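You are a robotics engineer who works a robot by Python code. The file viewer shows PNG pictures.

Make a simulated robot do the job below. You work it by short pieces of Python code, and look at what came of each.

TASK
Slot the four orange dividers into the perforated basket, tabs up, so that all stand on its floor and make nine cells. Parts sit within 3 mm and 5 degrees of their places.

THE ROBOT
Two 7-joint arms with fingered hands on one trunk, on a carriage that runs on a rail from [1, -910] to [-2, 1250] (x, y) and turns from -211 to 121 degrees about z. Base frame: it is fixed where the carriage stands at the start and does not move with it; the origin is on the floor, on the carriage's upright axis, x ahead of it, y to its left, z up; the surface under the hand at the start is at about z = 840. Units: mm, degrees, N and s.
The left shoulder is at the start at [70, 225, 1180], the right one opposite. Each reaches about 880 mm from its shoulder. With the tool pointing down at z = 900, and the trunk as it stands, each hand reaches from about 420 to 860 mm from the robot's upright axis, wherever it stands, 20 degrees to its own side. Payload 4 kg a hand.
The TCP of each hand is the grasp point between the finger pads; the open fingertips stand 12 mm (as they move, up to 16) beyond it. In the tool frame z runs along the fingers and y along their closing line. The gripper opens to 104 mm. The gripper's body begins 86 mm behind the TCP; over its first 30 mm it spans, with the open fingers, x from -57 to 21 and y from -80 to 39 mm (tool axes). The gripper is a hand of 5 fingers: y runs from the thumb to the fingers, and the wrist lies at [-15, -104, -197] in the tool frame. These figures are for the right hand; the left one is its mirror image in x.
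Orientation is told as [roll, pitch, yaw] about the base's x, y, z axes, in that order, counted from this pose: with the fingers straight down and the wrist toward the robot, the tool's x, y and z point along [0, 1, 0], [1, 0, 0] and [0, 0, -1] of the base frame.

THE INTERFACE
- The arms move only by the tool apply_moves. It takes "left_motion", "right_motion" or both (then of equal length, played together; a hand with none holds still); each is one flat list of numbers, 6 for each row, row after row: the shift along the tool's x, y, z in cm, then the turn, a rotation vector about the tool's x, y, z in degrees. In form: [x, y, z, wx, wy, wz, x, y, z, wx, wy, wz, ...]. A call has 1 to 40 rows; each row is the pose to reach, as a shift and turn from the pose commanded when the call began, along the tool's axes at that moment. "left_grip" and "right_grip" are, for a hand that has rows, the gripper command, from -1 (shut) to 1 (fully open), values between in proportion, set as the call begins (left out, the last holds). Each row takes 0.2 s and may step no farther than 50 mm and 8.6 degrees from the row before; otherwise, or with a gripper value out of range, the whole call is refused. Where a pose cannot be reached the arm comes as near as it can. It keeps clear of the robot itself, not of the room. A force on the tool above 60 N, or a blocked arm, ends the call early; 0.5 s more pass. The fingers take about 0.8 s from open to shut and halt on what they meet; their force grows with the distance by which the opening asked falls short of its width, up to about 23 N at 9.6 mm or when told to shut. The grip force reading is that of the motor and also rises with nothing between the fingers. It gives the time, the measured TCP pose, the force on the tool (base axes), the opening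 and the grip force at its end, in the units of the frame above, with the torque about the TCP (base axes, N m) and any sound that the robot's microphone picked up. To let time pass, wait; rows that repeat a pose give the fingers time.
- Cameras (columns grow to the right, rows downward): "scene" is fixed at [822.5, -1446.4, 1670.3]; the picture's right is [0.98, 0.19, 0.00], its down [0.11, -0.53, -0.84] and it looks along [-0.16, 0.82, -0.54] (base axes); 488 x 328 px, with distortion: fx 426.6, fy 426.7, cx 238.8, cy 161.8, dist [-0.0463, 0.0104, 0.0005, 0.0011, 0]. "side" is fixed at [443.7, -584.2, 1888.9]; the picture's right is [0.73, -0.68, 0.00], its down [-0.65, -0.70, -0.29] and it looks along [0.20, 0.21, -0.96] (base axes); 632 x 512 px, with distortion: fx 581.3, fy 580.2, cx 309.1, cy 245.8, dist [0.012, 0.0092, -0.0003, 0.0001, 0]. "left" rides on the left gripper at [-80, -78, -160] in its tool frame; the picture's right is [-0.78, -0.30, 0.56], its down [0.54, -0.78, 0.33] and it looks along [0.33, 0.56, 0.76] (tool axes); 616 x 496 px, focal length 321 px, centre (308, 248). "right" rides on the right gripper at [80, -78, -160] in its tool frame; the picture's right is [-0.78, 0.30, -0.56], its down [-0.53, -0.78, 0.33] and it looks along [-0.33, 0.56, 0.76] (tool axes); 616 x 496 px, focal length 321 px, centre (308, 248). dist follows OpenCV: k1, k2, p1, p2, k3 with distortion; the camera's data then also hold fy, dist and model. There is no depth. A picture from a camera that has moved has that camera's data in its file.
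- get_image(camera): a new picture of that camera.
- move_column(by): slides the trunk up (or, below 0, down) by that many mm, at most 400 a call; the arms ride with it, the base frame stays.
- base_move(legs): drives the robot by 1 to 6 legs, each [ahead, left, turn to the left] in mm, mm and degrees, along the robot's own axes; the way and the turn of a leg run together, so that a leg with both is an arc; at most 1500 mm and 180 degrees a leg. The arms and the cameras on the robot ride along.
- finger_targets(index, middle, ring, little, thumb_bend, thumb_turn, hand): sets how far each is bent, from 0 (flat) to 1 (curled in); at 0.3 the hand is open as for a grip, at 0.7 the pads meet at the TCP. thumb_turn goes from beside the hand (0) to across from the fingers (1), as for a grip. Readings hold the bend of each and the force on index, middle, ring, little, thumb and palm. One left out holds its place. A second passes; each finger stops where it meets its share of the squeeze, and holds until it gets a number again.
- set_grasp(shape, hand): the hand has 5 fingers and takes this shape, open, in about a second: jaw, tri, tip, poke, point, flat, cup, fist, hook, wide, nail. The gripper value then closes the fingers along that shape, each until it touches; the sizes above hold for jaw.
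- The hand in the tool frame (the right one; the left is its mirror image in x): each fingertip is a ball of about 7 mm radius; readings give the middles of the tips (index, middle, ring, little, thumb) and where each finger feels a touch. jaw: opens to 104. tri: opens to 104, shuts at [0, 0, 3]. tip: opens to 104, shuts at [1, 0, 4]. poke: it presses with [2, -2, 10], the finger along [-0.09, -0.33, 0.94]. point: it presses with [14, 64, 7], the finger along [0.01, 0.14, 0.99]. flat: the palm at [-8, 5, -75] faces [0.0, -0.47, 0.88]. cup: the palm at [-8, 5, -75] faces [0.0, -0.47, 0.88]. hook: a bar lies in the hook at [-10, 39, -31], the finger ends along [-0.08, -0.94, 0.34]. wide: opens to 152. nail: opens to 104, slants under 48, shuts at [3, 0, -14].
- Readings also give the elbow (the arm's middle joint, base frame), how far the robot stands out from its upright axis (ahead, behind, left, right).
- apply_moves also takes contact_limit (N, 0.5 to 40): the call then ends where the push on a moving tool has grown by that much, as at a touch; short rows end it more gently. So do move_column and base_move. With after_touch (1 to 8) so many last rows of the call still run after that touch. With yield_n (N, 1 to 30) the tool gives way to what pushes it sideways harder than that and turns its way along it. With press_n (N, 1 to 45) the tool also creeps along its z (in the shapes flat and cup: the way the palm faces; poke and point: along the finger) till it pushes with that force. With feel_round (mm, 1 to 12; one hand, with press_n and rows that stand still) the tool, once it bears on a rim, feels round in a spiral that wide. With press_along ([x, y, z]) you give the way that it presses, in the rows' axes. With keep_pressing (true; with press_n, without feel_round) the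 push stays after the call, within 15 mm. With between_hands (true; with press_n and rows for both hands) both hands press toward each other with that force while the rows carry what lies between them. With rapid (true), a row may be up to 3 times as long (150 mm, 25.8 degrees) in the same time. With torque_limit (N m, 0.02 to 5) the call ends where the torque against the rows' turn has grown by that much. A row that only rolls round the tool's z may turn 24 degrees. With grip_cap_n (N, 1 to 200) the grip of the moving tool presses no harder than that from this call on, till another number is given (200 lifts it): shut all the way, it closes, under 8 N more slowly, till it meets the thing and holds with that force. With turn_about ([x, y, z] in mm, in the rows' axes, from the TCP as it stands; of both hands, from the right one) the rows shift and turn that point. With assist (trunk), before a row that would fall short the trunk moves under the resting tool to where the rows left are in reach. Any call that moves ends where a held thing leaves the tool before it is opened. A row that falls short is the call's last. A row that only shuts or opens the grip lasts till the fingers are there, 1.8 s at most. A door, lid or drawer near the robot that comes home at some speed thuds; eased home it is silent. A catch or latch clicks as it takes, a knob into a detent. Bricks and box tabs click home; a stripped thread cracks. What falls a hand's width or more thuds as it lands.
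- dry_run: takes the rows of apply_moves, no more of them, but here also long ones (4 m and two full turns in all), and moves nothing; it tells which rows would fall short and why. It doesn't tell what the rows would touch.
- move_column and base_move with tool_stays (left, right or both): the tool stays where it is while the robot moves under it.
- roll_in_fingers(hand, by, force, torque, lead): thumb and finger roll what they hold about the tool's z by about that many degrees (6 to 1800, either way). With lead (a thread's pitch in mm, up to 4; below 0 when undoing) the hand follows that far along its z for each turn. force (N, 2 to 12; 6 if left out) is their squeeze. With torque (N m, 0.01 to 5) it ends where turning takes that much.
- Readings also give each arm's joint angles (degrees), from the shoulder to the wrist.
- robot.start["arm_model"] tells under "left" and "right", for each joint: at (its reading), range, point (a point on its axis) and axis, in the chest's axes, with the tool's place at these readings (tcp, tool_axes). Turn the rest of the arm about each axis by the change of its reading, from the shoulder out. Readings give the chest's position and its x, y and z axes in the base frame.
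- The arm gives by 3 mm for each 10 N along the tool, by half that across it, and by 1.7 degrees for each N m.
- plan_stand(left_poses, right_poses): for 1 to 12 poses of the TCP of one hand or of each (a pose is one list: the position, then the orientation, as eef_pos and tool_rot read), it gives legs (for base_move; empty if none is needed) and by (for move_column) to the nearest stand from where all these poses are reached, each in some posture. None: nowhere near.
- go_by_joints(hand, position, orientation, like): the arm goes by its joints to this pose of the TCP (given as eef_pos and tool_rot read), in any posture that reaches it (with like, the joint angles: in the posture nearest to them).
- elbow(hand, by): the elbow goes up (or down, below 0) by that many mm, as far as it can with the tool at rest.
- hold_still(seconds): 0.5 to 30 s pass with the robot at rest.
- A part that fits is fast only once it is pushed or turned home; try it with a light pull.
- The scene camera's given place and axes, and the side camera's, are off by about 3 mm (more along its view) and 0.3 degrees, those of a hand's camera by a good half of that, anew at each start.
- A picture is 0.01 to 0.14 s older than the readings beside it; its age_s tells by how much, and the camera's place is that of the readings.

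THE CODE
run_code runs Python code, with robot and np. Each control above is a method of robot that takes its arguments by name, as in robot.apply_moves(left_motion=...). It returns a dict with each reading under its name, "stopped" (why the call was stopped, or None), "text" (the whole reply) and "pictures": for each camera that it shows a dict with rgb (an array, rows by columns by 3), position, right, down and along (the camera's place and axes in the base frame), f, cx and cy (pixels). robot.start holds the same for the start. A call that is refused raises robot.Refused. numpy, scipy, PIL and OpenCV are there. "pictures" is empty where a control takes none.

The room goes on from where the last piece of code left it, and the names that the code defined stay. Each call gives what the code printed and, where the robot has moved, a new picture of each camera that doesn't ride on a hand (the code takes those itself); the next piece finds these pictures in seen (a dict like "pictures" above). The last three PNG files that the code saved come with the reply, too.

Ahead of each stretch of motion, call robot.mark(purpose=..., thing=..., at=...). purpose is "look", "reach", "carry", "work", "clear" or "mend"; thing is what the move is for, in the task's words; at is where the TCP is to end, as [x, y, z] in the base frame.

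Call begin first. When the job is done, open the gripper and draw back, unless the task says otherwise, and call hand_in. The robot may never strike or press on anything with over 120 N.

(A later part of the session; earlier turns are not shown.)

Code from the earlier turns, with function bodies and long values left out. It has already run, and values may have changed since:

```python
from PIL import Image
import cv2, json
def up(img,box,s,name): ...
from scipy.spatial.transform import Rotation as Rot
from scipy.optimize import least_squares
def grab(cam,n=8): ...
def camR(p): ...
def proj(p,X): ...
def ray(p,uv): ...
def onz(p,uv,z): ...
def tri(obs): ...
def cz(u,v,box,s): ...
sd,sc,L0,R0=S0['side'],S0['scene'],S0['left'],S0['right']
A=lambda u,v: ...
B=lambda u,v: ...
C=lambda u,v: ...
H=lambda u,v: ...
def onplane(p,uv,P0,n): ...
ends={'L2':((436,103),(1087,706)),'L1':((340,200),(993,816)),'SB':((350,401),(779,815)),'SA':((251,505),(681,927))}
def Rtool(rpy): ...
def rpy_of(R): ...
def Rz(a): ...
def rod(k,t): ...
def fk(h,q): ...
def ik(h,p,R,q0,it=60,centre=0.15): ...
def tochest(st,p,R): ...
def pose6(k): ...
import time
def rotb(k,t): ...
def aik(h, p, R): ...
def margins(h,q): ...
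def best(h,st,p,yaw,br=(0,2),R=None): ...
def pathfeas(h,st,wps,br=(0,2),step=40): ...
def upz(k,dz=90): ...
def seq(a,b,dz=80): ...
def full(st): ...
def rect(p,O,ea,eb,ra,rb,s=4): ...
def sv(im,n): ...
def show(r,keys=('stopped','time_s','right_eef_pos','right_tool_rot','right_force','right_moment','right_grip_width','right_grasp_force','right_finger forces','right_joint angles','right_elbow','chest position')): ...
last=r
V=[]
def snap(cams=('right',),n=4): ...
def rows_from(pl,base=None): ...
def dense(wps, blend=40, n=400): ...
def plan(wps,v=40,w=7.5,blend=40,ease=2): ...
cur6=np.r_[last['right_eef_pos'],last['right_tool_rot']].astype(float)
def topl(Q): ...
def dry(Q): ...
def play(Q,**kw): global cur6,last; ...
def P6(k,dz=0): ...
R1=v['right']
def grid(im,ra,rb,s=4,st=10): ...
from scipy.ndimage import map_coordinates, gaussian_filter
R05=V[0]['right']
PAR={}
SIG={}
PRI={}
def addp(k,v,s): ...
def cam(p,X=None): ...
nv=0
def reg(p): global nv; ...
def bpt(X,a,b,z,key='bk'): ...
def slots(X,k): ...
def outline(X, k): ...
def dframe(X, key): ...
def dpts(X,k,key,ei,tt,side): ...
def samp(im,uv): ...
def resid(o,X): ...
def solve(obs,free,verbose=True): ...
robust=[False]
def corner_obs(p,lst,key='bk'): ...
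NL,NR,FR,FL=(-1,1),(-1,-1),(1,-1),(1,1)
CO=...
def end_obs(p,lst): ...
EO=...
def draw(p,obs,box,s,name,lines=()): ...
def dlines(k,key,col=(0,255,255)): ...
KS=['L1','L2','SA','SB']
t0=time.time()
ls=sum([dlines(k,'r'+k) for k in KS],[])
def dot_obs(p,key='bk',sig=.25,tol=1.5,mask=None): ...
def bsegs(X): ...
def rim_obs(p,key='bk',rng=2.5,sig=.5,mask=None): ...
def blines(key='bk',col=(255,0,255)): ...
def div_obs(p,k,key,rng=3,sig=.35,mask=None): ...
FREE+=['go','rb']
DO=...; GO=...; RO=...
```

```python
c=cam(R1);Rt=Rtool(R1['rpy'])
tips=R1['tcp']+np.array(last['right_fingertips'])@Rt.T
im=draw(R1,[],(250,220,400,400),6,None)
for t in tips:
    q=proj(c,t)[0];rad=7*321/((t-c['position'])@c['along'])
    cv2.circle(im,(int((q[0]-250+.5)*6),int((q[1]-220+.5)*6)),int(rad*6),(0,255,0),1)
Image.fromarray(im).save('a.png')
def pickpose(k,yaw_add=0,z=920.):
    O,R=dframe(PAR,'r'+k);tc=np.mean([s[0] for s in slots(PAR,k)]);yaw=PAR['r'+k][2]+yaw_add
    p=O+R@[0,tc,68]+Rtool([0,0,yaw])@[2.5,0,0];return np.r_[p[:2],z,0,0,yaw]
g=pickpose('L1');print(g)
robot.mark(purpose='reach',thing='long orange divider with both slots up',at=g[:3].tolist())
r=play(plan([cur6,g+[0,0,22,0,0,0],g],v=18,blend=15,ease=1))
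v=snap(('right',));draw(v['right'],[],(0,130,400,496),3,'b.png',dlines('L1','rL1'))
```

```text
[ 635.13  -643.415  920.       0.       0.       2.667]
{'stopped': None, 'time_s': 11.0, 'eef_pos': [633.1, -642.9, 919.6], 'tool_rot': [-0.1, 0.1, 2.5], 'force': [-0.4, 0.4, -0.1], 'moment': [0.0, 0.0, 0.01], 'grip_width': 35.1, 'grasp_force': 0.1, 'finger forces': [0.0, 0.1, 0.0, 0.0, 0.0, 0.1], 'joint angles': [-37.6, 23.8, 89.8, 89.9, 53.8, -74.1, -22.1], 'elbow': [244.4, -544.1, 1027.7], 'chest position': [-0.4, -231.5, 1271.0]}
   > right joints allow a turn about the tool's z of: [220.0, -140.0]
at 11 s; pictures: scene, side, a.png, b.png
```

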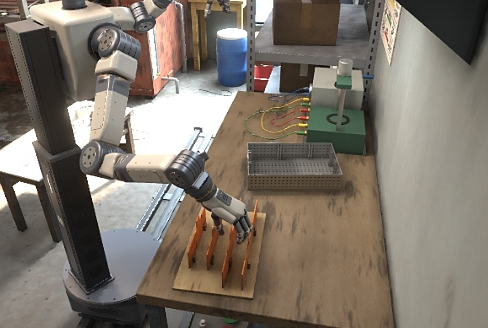

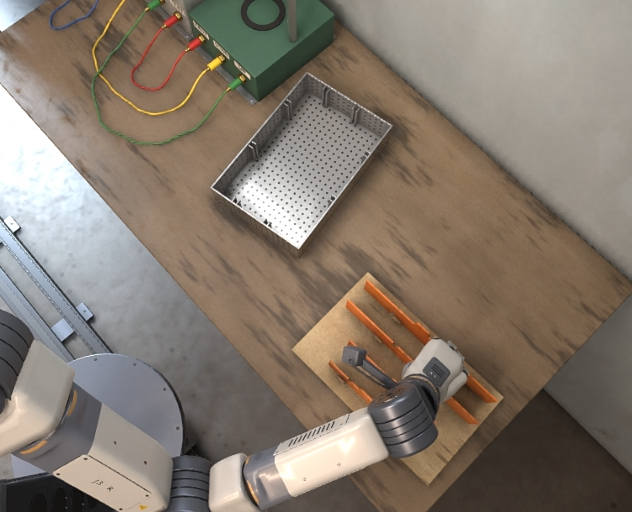

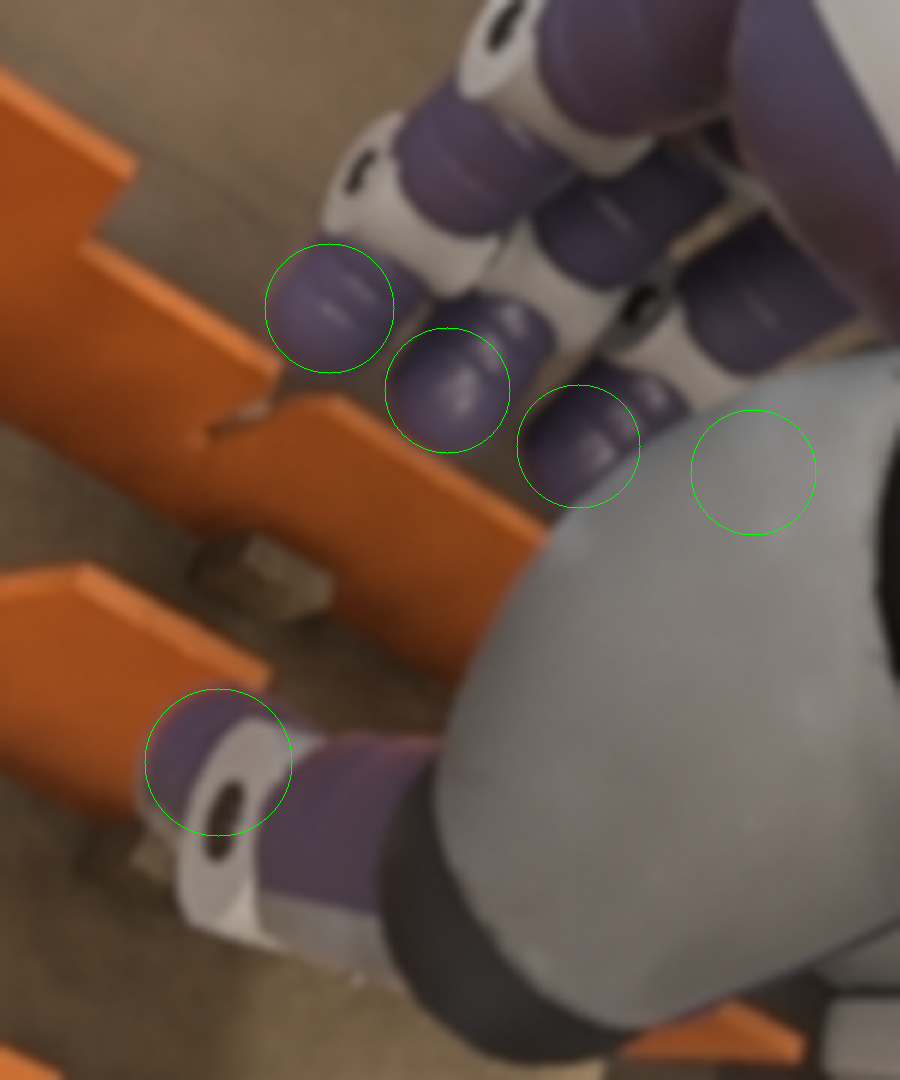

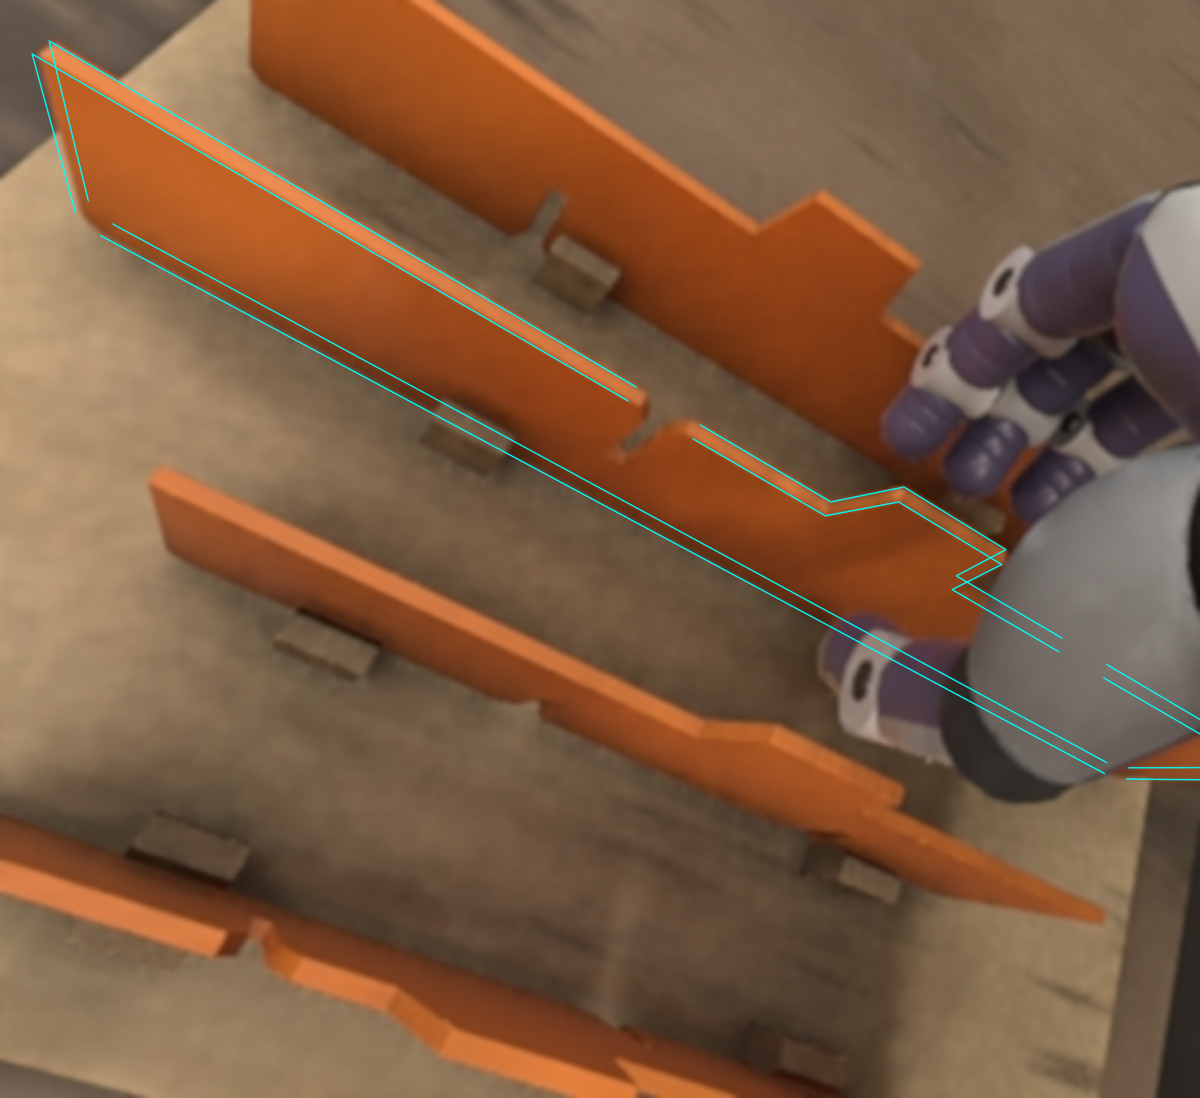

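```python
R2=v['right'];reg(R2)
for p in [R0,R05,R1,R2]:
    Rt=Rtool(p['rpy']);print(Rt.T@(p['position']-p['tcp']),np.degrees(Rot.from_matrix((camR(p)@Rt)@(camR(R0)@Rtool(R0['rpy'])).T).as_rotvec()))
for k in ['v%d'%i for i in range(1,nv+1)]: SIG[k]=np.array([.6,.6,.6,.12,.12,.12])
for it in range(2):
    G2=[div_obs(R2,k,'r'+k,rng=4-2*it) for k in KS];solve(G2,[R2['vid']],verbose=it==1)
GO+=G2;FREE.append(R2['vid']);solve(CO+DO+GO+RO,FREE)
def mount():
    ps=[];Rs=[]
    for p in RV:
        Rt=Rtool(p['rpy']);ps.append(Rt.T@(p['position']-p['tcp']));Rs.append(camR(p)@Rt)
    return np.mean(ps,0),Rot.from_matrix(Rs).mean().as_matrix()
RV=[R0,R05,R1,R2]
def toolpose(p):
    # tool pose implied by the fitted camera pose
    mp,mR=mount();d=PAR['right'];mR2=Rot.from_rotvec(np.radians(d[3:])).as_matrix()@mR;mp2=mp+mR.T@d[:3]
    c=cam(p);Rt=camR(c).T@mR2;return c['position']-Rt@mp2,Rt
for p in RV: t,Rt=toolpose(p);print(t,rpy_of(Rt),p['tcp'],p['rpy'])
def intool(p,key,loc):
    t,Rt=toolpose(p);O,R=dframe(PAR,key);return Rt.T@(O+R@np.array(loc,float)-t)
print(intool(R2,'rL1',[0,-20,81.3]))
```

```text
[  79.866  -76.022 -159.1  ] [0. 0. 0.]
[  79.799  -77.117 -156.9  ] [0.005 0.002 0.053]
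[  79.412  -77.558 -158.565] [-0.011 -0.074  0.405]
[  78.975  -75.391 -158.707] [0.011 0.082 0.121]
v5 [-0.18 -0.49 -0.44  0.07  0.09  0.08] +- [0.15 0.11 0.06 0.03 0.04 0.02]
[('right', 'L1', 91, 0.11), ('right', 'L2', 75, 0.09), ('right', 'SA', 32, 0.15), ('right', 'SB', 81, 0.11)]
side [ 0.96  5.2   2.36 -0.04  0.09 -0.05] +- [1.27 1.22 1.52 0.05 0.06 0.08]
scene [-1.92 -1.21 -4.99  0.08  0.22  0.12] +- [2.11 2.33 2.51 0.1  0.09 0.11]
left [-0.01 -1.27  4.09  0.11 -0.13  0.01] +- [1.07 1.04 1.25 0.11 0.11 0.11]
right [-0.37 -0.85 -1.94  0.15  0.13 -0.08] +- [0.93 0.84 1.16 0.08 0.07 0.08]
bk [ 754.69 -229.84   11.25] +- [1.13 0.97 0.08]
bd [843.42  12.5  905.66 149.69  99.8 ] +- [1.4  0.02 1.36 0.25 0.17]
dd [144.15  94.66  59.58   3.16  22.11  16.72  12.82] +- [0.24 0.18 0.25 0.07 0.13 0.13 0.12]
sl [-34.99  74.99 -22.24  48.02] +- [0.14 0.18 0.15 0.15]
rz [848.94] +- [1.36]
rL1 [ 634.5  -625.75    2.65    0.01] +- [1.04 0.95 0.08 0.09]
rL2 [ 682.36 -623.48    2.61   -0.12] +- [1.08 0.98 0.08 0.11]
rSA [ 538.3  -630.3     2.67    0.37] +- [0.98 0.9  0.09 0.07]
rSB [ 586.61 -628.06    2.66    0.08] +- [1.01 0.93 0.09 0.08]
v1 [-0.   -0.16  0.24  0.04 -0.05  0.  ] +- [0.58 0.58 0.59 0.1  0.1  0.1 ]
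v2 [-0.44  0.85  0.03  0.04 -0.1   0.04] +- [0.43 0.44 0.44 0.06 0.07 0.06]
v3 [-0.07 -0.04  0.14 -0.05 -0.14  0.06] +- [0.53 0.55 0.48 0.07 0.07 0.07]
v4 [ 0.53 -0.54  0.   -0.    0.2  -0.18] +- [0.38 0.38 0.38 0.07 0.07 0.06]
go [ 0.66 -2.56] +- [0.12 0.07]
rb [  4.89 901.91   2.4 ] +- [0.07 1.36 0.01]
v5 [-0.06 -0.38 -0.28  0.07  0.09  0.06] +- [0.37 0.38 0.4  0.07 0.07 0.06]
[('side', 'corn', 4, 0.14), ('scene', 'corn', 4, 0.27), ('right', 'corn', 3, 0.47), ('left', 'corn', 3, 0.6), ('right', 'corn', 2, 0.5), ('side', 'dots', 298, 0.05), ('left', 'dots', 260, 0.06), ('right', 'dots', 265, 0.07), ('right', 'dots', 224, 0.07), ('side', 'L1', 129, 0.15), ('side', 'L2', 131, 0.07), ('side', 'SA', 88, 0.15), ('side', 'SB', 87, 0.1), ('scene', 'L1', 90, 0.11), ('scene', 'L2', 13, 0.35), ('scene', 'SA', 71, 0.18), ('scene', 'SB', 52, 0.16), ('right', 'L1', 46, 0.23), ('right', 'L2', 36, 0.23), ('right', 'SA', 39, 0.11), ('right', 'SB', 41, 0.16), ('right', 'L1', 91, 0.1), ('right', 'L2', 90, 0.07), ('right', 'SA', 39, 0.11), ('right', 'SB', 86, 0.17), ('right', 'L1', 91, 0.1), ('right', 'L2', 75, 0.09), ('right', 'SA', 32, 0.1), ('right', 'SB', 81, 0.12), ('side', 'rim', 116, 0.08), ('scene', 'rim', 88, 0.24), ('left', 'rim', 88, 0.12), ('right', 'rim', 93, 0.06), ('right', 'rim', 83, 0.07)]
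[ 410.601 -455.552 1144.967] [-0.034 -0.061  0.063] [ 410.9 -455.5 1144.6] [0.  0.  0.2]
[ 609.146 -158.663 1233.33 ] [-0.08  -0.125 54.954] [ 609.3 -158.5 1234.6] [ 0.  0. 55.]
[ 638.457 -641.629  964.417] [0.061 0.183 3.009] [ 639.  -641.7  963.9] [0.  0.1 2.9]
[ 633.955 -642.756  919.957] [-0.011  0.26   2.538] [ 633.1 -642.9  919.6] [-0.1  0.1  2.5]
[ -3.038   1.306 -10.288]
at 11 s; pictures: none, as the robot has not moved
```

```python
r=play([cur6+[.7,0,0,0,0,0]],right_grip=-1)
print(r['right_fingertips'],r['right_bend']);print([k for k in r if 'touch' in k],[r[k] for k in r if 'touch' in k])
v=snap(('right',));draw(v['right'],[],(0,130,460,496),3,'b.png',dlines('L1','rL1'))
```

```text
{'stopped': None, 'time_s': 13.2, 'eef_pos': [635.2, -641.9, 920.0], 'tool_rot': [-0.1, 0.0, 2.5], 'force': [0.4, -0.3, -0.7], 'moment': [-0.03, -0.02, 0.02], 'grip_width': 0.0, 'grasp_force': 23.0, 'finger forces': [12.2, 8.2, 0.0, 0.0, 19.9, 0.0], 'joint angles': [-37.5, 23.9, 89.7, 89.8, 53.8, -74.0, -22.1], 'elbow': [246.2, -545.6, 1032.1], 'chest position': [-0.3, -231.5, 1271.0]}
   > right joints allow a turn about the tool's z of: [220.0, -140.0]
[[7.5, 5.2, 3.9], [-11.0, 4.9, 4.5], [-28.3, 0.4, 0.1], [-41.6, 1.6, -12.3], [1.2, -6.8, 2.0]] [0.71, 0.7, 0.72, 0.72, 0.69, 1.0]
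['right_touch'] [[[8.5, 2.1, 3.0], [-10.4, 1.2, 3.8], None, None, [1.1, -2.0, 1.6]]]
at 13 s; pictures: scene, side, b.png
```

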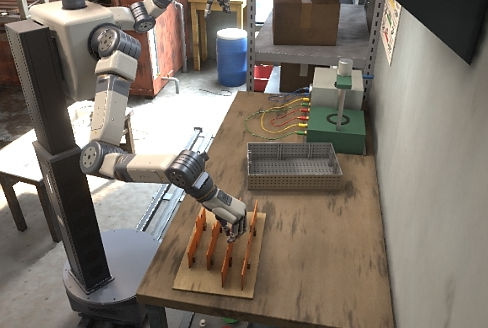

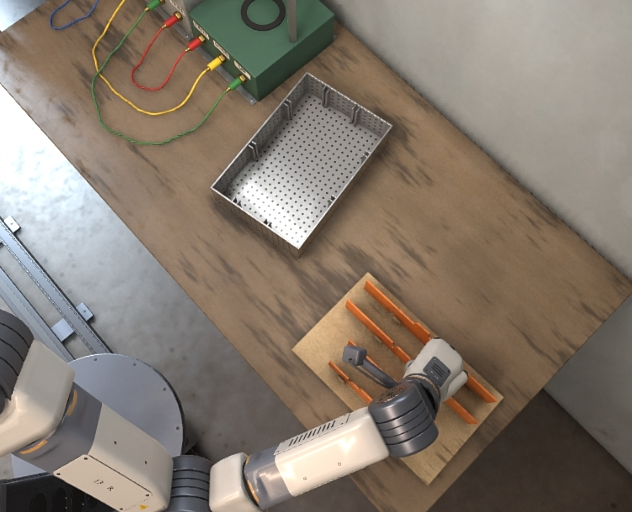

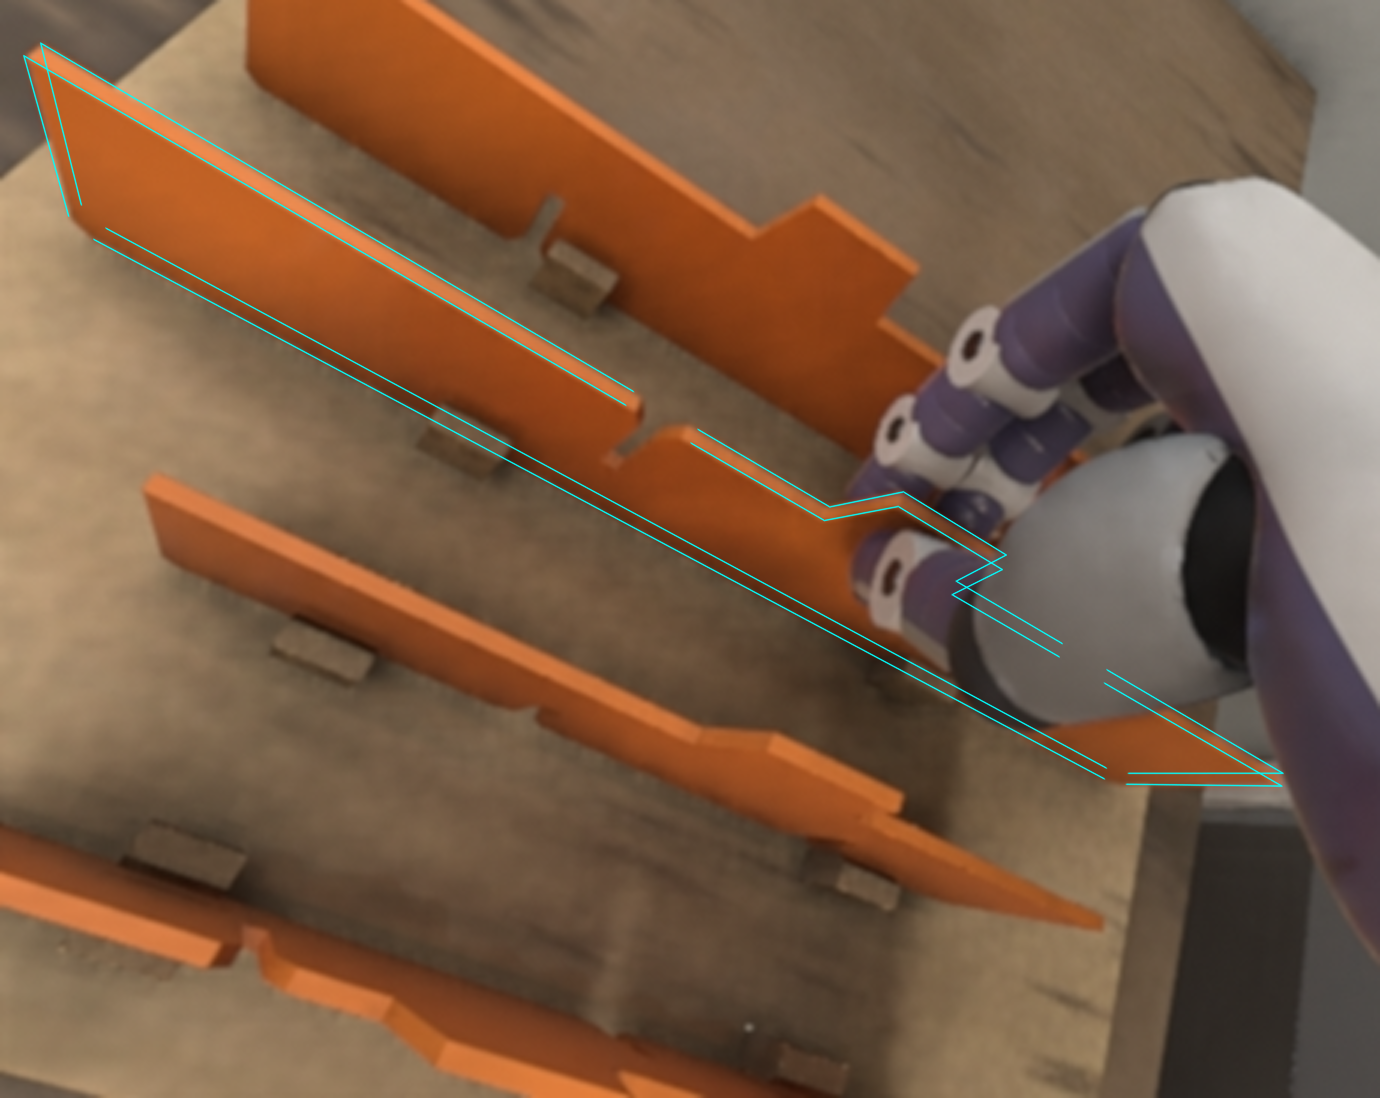

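```python
def target(k):
    # bottom-middle origin and yaw of the divider frame when seated
    s=PAR['sl'];b=PAR['bk']
    a,bb,dy={'L1':(0,s[2],90),'L2':(0,s[3],-90),'SA':(s[1],0,0),'SB':(s[0],0,180)}[k]
    return bpt(PAR,a,bb,PAR['bd'][0])[0],b[2]+dy
print(target('L1'))
robot.mark(purpose='carry',thing='long orange divider with both slots up',at=[778,-248,914])
r=play(plan([cur6,cur6+[0,0,100,0,0,0]],v=25,ease=2))
v=snap(('right','side','scene'));print(r['right_fingertips'],r['right_touch'])
up(v['right']['rgb'],(0,0,616,496),2,'a.png')
```

```text
(array([ 759.03 , -251.653,  843.419]), np.float64(101.24530690530801))
{'stopped': None, 'time_s': 15.1, 'eef_pos': [636.1, -643.2, 1018.9], 'tool_rot': [-0.1, 0.1, 2.5], 'force': [0.3, 0.5, -0.7], 'moment': [-0.02, 0.0, -0.04], 'grip_width': 0.0, 'grasp_force': 23.5, 'finger forces': [11.3, 7.4, 0.0, 0.0, 18.7, 0.0], 'joint angles': [-43.8, 29.9, 97.9, 95.2, 58.0, -84.9, -15.2], 'elbow': [259.7, -574.6, 1066.5], 'chest position': [-0.4, -231.5, 1271.0]}
   > right joints allow a turn about the tool's z of: [90.0, -100.0]
[[7.9, 4.8, 4.7], [-12.6, 3.6, 4.3], [-27.4, -1.0, 1.0], [-41.6, 1.6, -12.3], [0.5, -6.6, 1.8]] [[8.1, 1.3, 3.3], [-13.0, -0.4, 3.2], None, None, [-0.3, -1.9, 3.8]]
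at 15 s; pictures: scene, side, a.png
```

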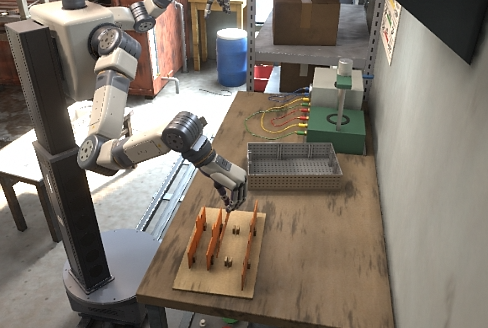

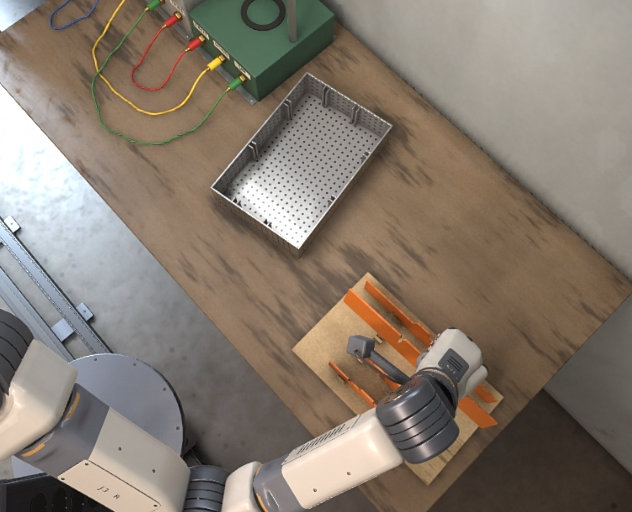

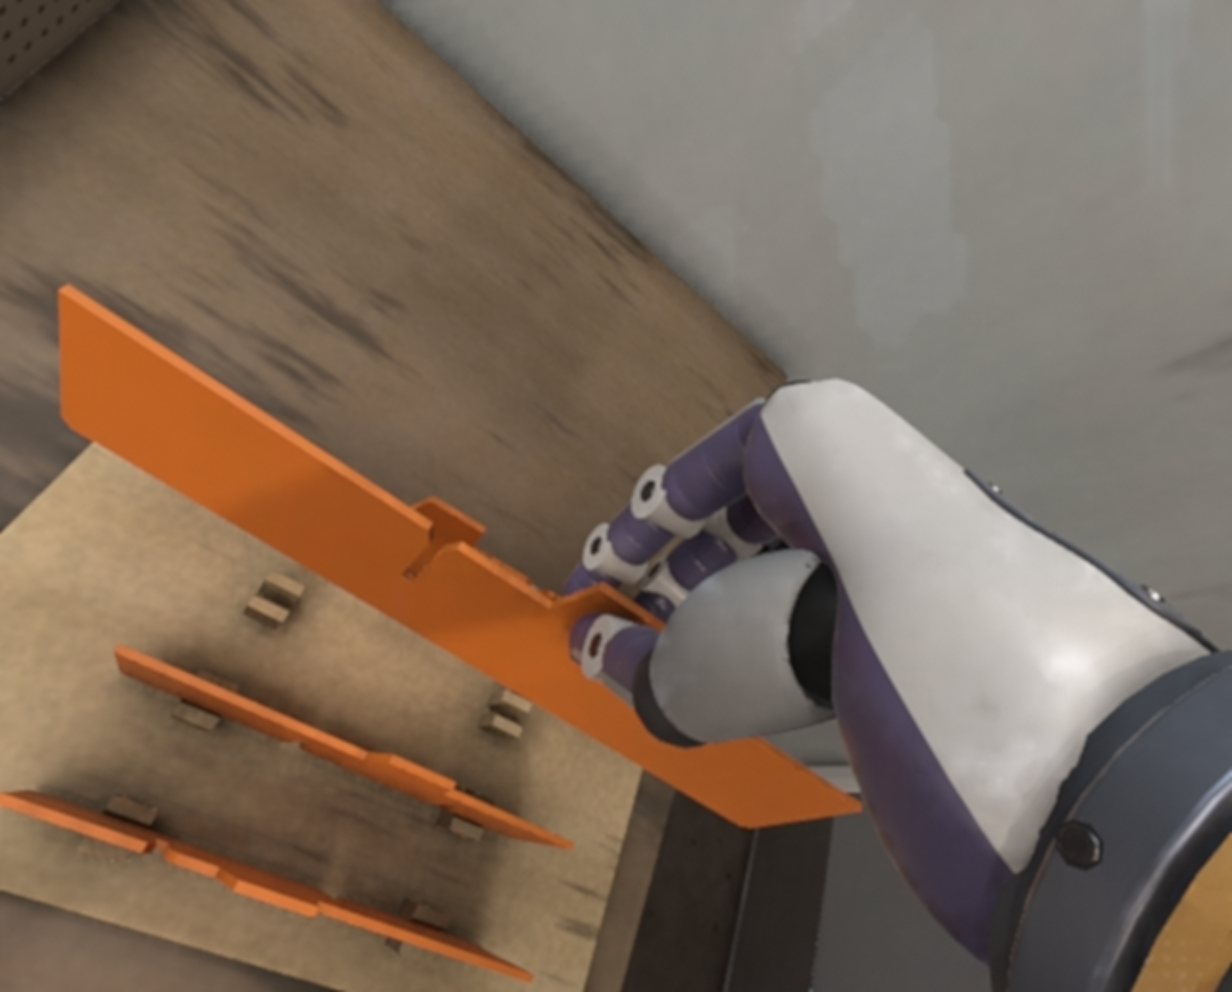

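```python
R3=v['right'];S3=v['side'];C3=v['scene'];reg(R3);RV.append(R3)
for it in range(2):
    G3=[div_obs(R3,k,'r'+k,rng=4-2*it) for k in ['SA','SB']];solve(G3,[R3['vid']],verbose=it==1)
def pt_obs(p,key,lst,sig=1.):
    loc=np.array([l[0] for l in lst],float)
    def fn(X): O,R=dframe(X,key);return O+loc@R.T
    return dict(p=p,fn=fn,uv=np.array([l[1] for l in lst]),nr=None,sig=sig,name='pts')
addp('h',[630,-626,948,0,8,0],50.)
robust[0]=False
solve([pt_obs(R3,'h',[((0,144.2,59.6),H(64,289)),((-1.6,144.2,3),H(61,415)),((-1.6,-141,0),H(749,828)),((0,-7,81.7),H(602,585)),((0,-3.3,59.6),H(553,603))])],['h'])
robust[0]=True
for it in range(3):
    HO=[div_obs(p,'L1','h',rng=4-it) for p in (R3,S3)];solve(HO,['h'],verbose=it==2)
def rel(p,key):
    t,Rt=toolpose(p);O,R=dframe(PAR,key);return Rt.T@(O-t),Rt.T@R
print(toolpose(R3)[0],rpy_of(toolpose(R3)[1]));print(rel(R3,'h'),intool(R3,'h',[0,-20,81.7]))
draw(R3,HO,(0,130,460,496),3,'b.png',dlines('L1','h'));draw(S3,HO,(320,270,510,455),6,'a.png',dlines('L1','h'));draw(C3,HO,(190,160,270,280),8,'c.png',dlines('L1','h'))
```

```text
v6 [-0.45  0.02  0.67  0.    0.03  0.  ] +- [0.3  0.22 0.21 0.03 0.05 0.04]
[('right', 'SA', 75, 0.18), ('right', 'SB', 84, 0.15)]
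h [ 624.65 -629.19  950.45   -2.87    8.42   -1.69] +- [0.5  0.27 0.59 0.27 0.53 0.2 ]
[('right', 'pts', 5, 0.79)]
h [ 624.71 -628.4   948.81   -2.03    8.77   -1.52] +- [0.05 0.08 0.13 0.07 0.05 0.04]
[('right', 'L1', 117, 0.16), ('side', 'L1', 6, 1.76)]
[ 635.22 -643.28 1018.94] [-0.024  0.184  2.549]
(array([15.359, -9.616, 70.159]), array([[-0.07 ,  0.997,  0.024],
       [ 0.986,  0.066,  0.151],
       [ 0.149,  0.034, -0.988]])) [ -2.618   1.438 -11.263]
at 15 s; pictures: b.png, a.png, c.png
```

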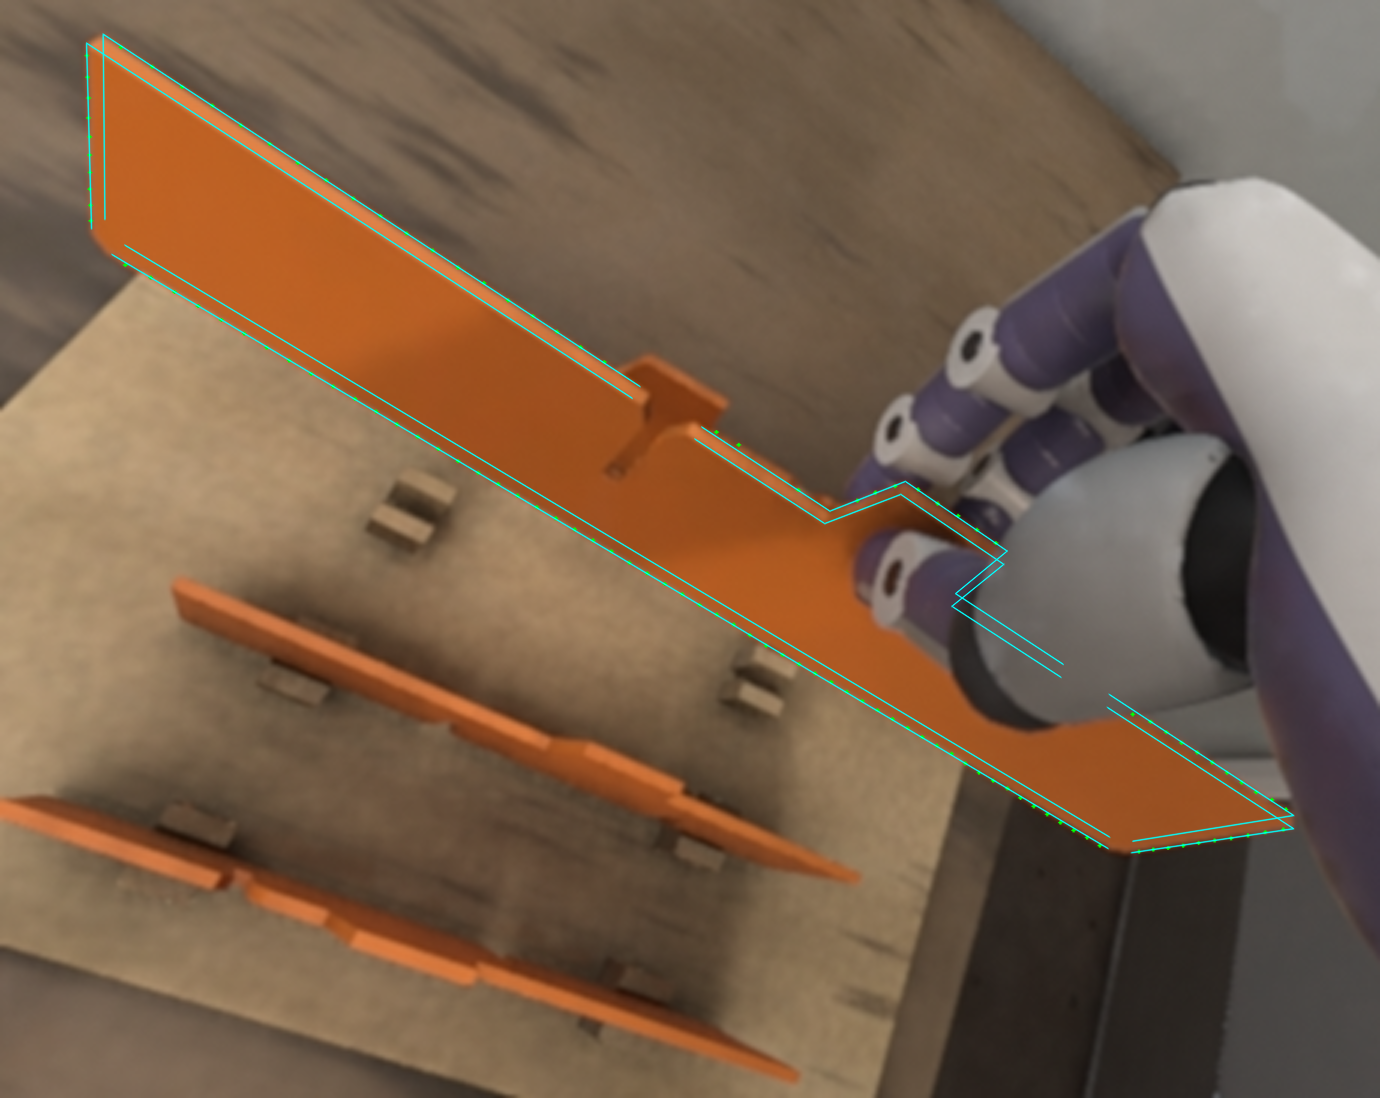

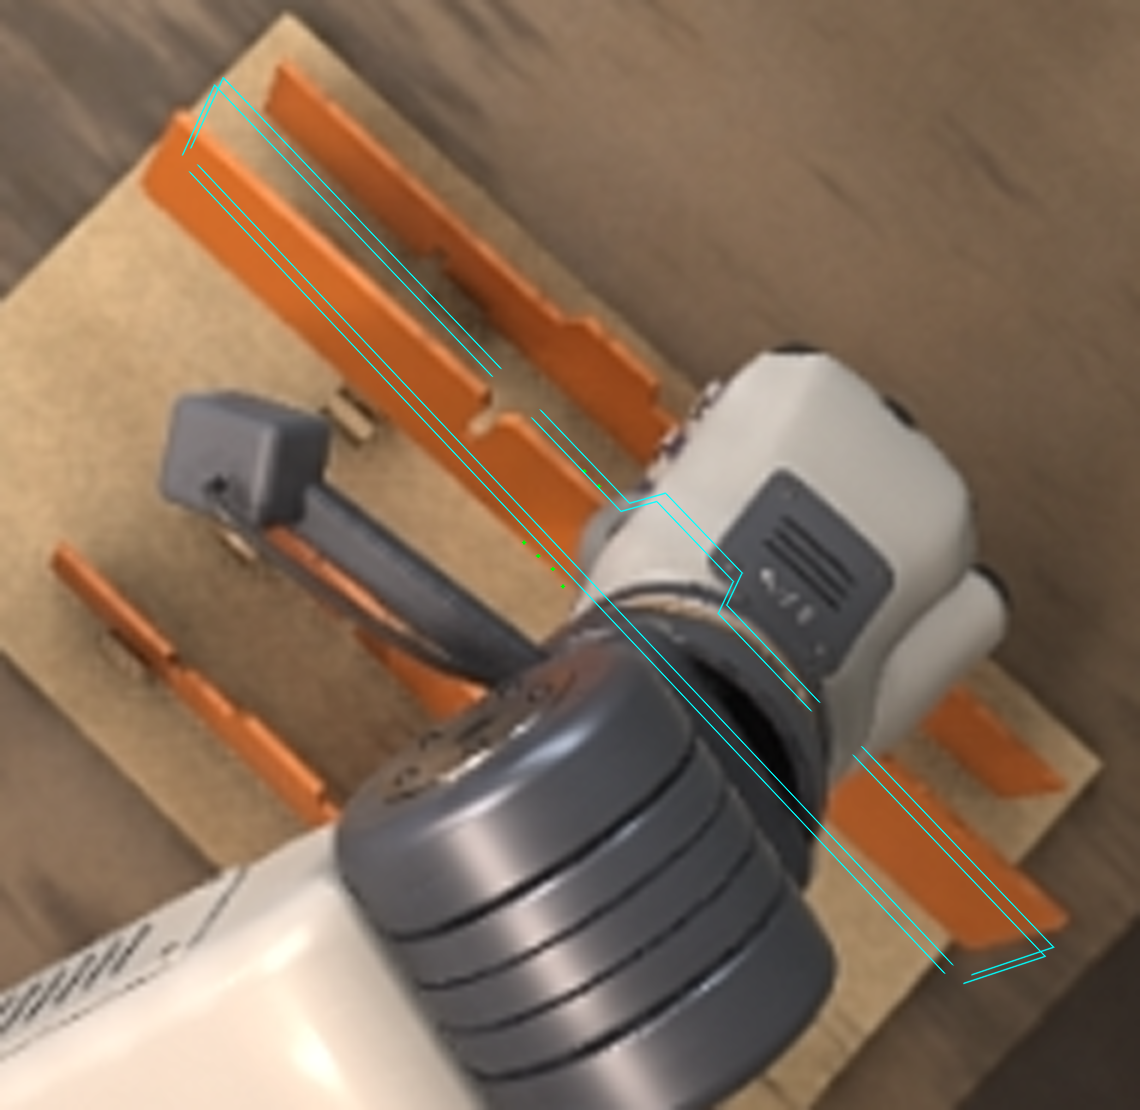

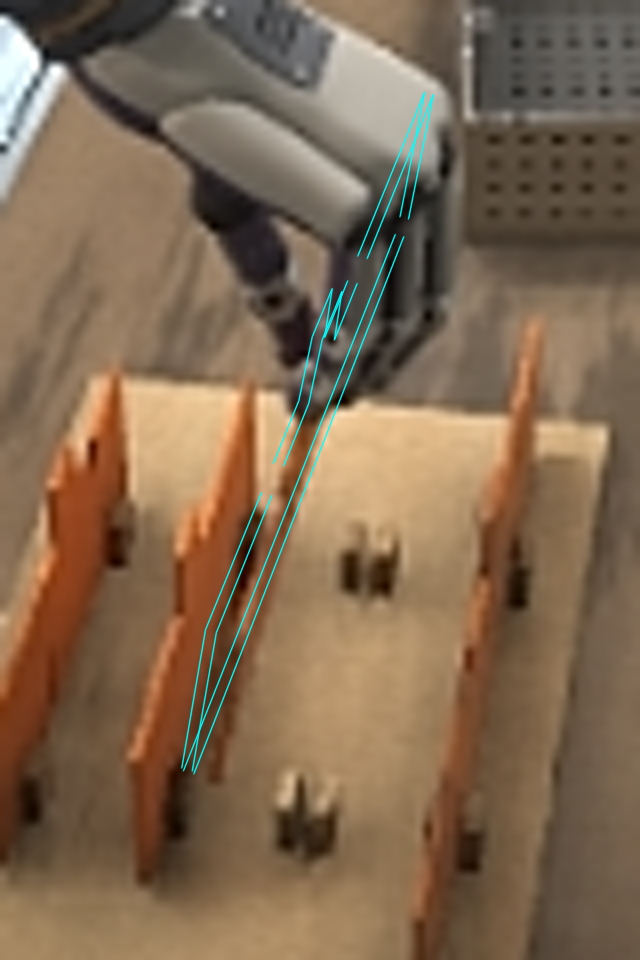

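```python
for c,ref in [('right',R3),('side',S3),('scene',C3)]:
    for i in range(2):
        p=robot.get_image(camera=c)['pictures'][c];d=np.abs(p['rgb']-ref['f32']).max(-1);print(c,p['age_s'],d.mean().round(2),(d>30).sum())
addp('h2',PAR['h']+[0,0,0,0,0,4.5],50.)
robust[0]=False
Z=lambda u,v:cz(u,v,(320,270),6);Y=lambda u,v:cz(u,v,(190,160),8)
oR=pt_obs(R3,'h2',[((0,144.2,59.6),H(64,289)),((-1.6,144.2,3),H(61,415)),((-1.6,-141,0),H(749,828)),((0,-7,81.7),H(602,585)),((0,-3.3,59.6),H(553,603))])
oS=pt_obs(S3,'h2',[((0,144.2,59.6),Z(181,114)),((-1.6,144.2,3),Z(142,178)),((-1.6,-141,0),Z(960,948)),((0,-144.2,59.6),Z(1068,916))])
oC=pt_obs(C3,'h2',[((0,-143,1),Y(218,780))])
solve([oS,oC],['h2']);solve([oS,oC,oR],['h2']);print(resid(oR,PAR),resid(oS,PAR),resid(oC,PAR))
print(tri([(cam(R3),H(64,289)),(cam(S3),Z(181,114))]),tri([(cam(R3),H(749,828)),(cam(S3),Z(960,948)),(cam(C3),Y(218,780))]))
```

```text
right 0.026 13.34 0
right 0.026 6.39 0
side 0.093 1.06 0
side 0.093 1.06 0
scene 0.073 1.05 0
scene 0.073 1.05 0
h2 [ 622.32 -626.45  950.03   -0.49    9.19    3.23] +- [1.28 0.81 3.6  1.45 1.56 0.6 ]
[('side', 'pts', 4, 0.35), ('scene', 'pts', 1, 0.14)]
h2 [ 625.42 -629.28  949.74   -2.49    8.62   -0.73] +- [0.45 0.25 0.56 0.26 0.5  0.17]
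[('side', 'pts', 4, 4.23), ('scene', 'pts', 1, 1.8), ('right', 'pts', 5, 1.16)]
[-2.756  0.575 -0.679  3.083 -1.404 -3.77   0.917 -1.484  0.575 -0.199] [ 5.612 -4.695  6.185 -2.48  -0.163  3.759 -1.307  4.733] [-2.942 -0.663]
(array([ 625.148, -487.003, 1016.752]), [array([-15.5,   1.6]), array([ 3.5, -0.5])]) (array([ 626.493, -769.83 ,  954.353]), [array([-2.1, -8.3]), array([0.9, 1.9]), array([-1.9, -0.5])])
at 15 s; pictures: none, as the robot has not moved
```

```python
r=robot.hold_still(seconds=1.0);last=r;show(r);print(r['right_fingertips'],r['right_touch'])
v=snap(('right','side','scene'),n=2);R4,S4,C4=v['right'],v['side'],v['scene'];print([p['age_s'] for p in (R4,S4,C4)])
R4['vid']=R3['vid']
draw(R4,[],(0,130,460,496),3,'b.png',dlines('L1','h'));draw(S4,[],(320,270,510,455),6,'a.png',dlines('L1','h'))
```

```text
{'stopped': None, 'time_s': 16.1, 'eef_pos': [636.2, -643.1, 1019.3], 'tool_rot': [-0.1, 0.1, 2.5], 'force': [-0.2, 0.8, 0.1], 'moment': [-0.04, 0.0, -0.01], 'grip_width': 0.0, 'grasp_force': 22.9, 'finger forces': [12.6, 6.4, 0.1, 0.0, 18.7, 0.0], 'joint angles': [-43.8, 29.9, 98.0, 95.2, 58.0, -85.0, -15.2], 'elbow': [259.7, -574.6, 1066.5], 'chest position': [-0.4, -231.5, 1271.0]}
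[[0.3, 6.4, 4.6], [-12.8, 2.4, 3.1], [-27.4, -1.0, 1.0], [-41.6, 1.6, -12.3], [-0.1, -6.1, 1.9]] [[3.0, 2.9, 2.8], [-11.4, -2.0, 2.1], None, None, [-0.8, -1.5, 2.5]]
[0.026, 0.092, 0.073]
at 16 s; pictures: scene, side, b.png, a.png
```

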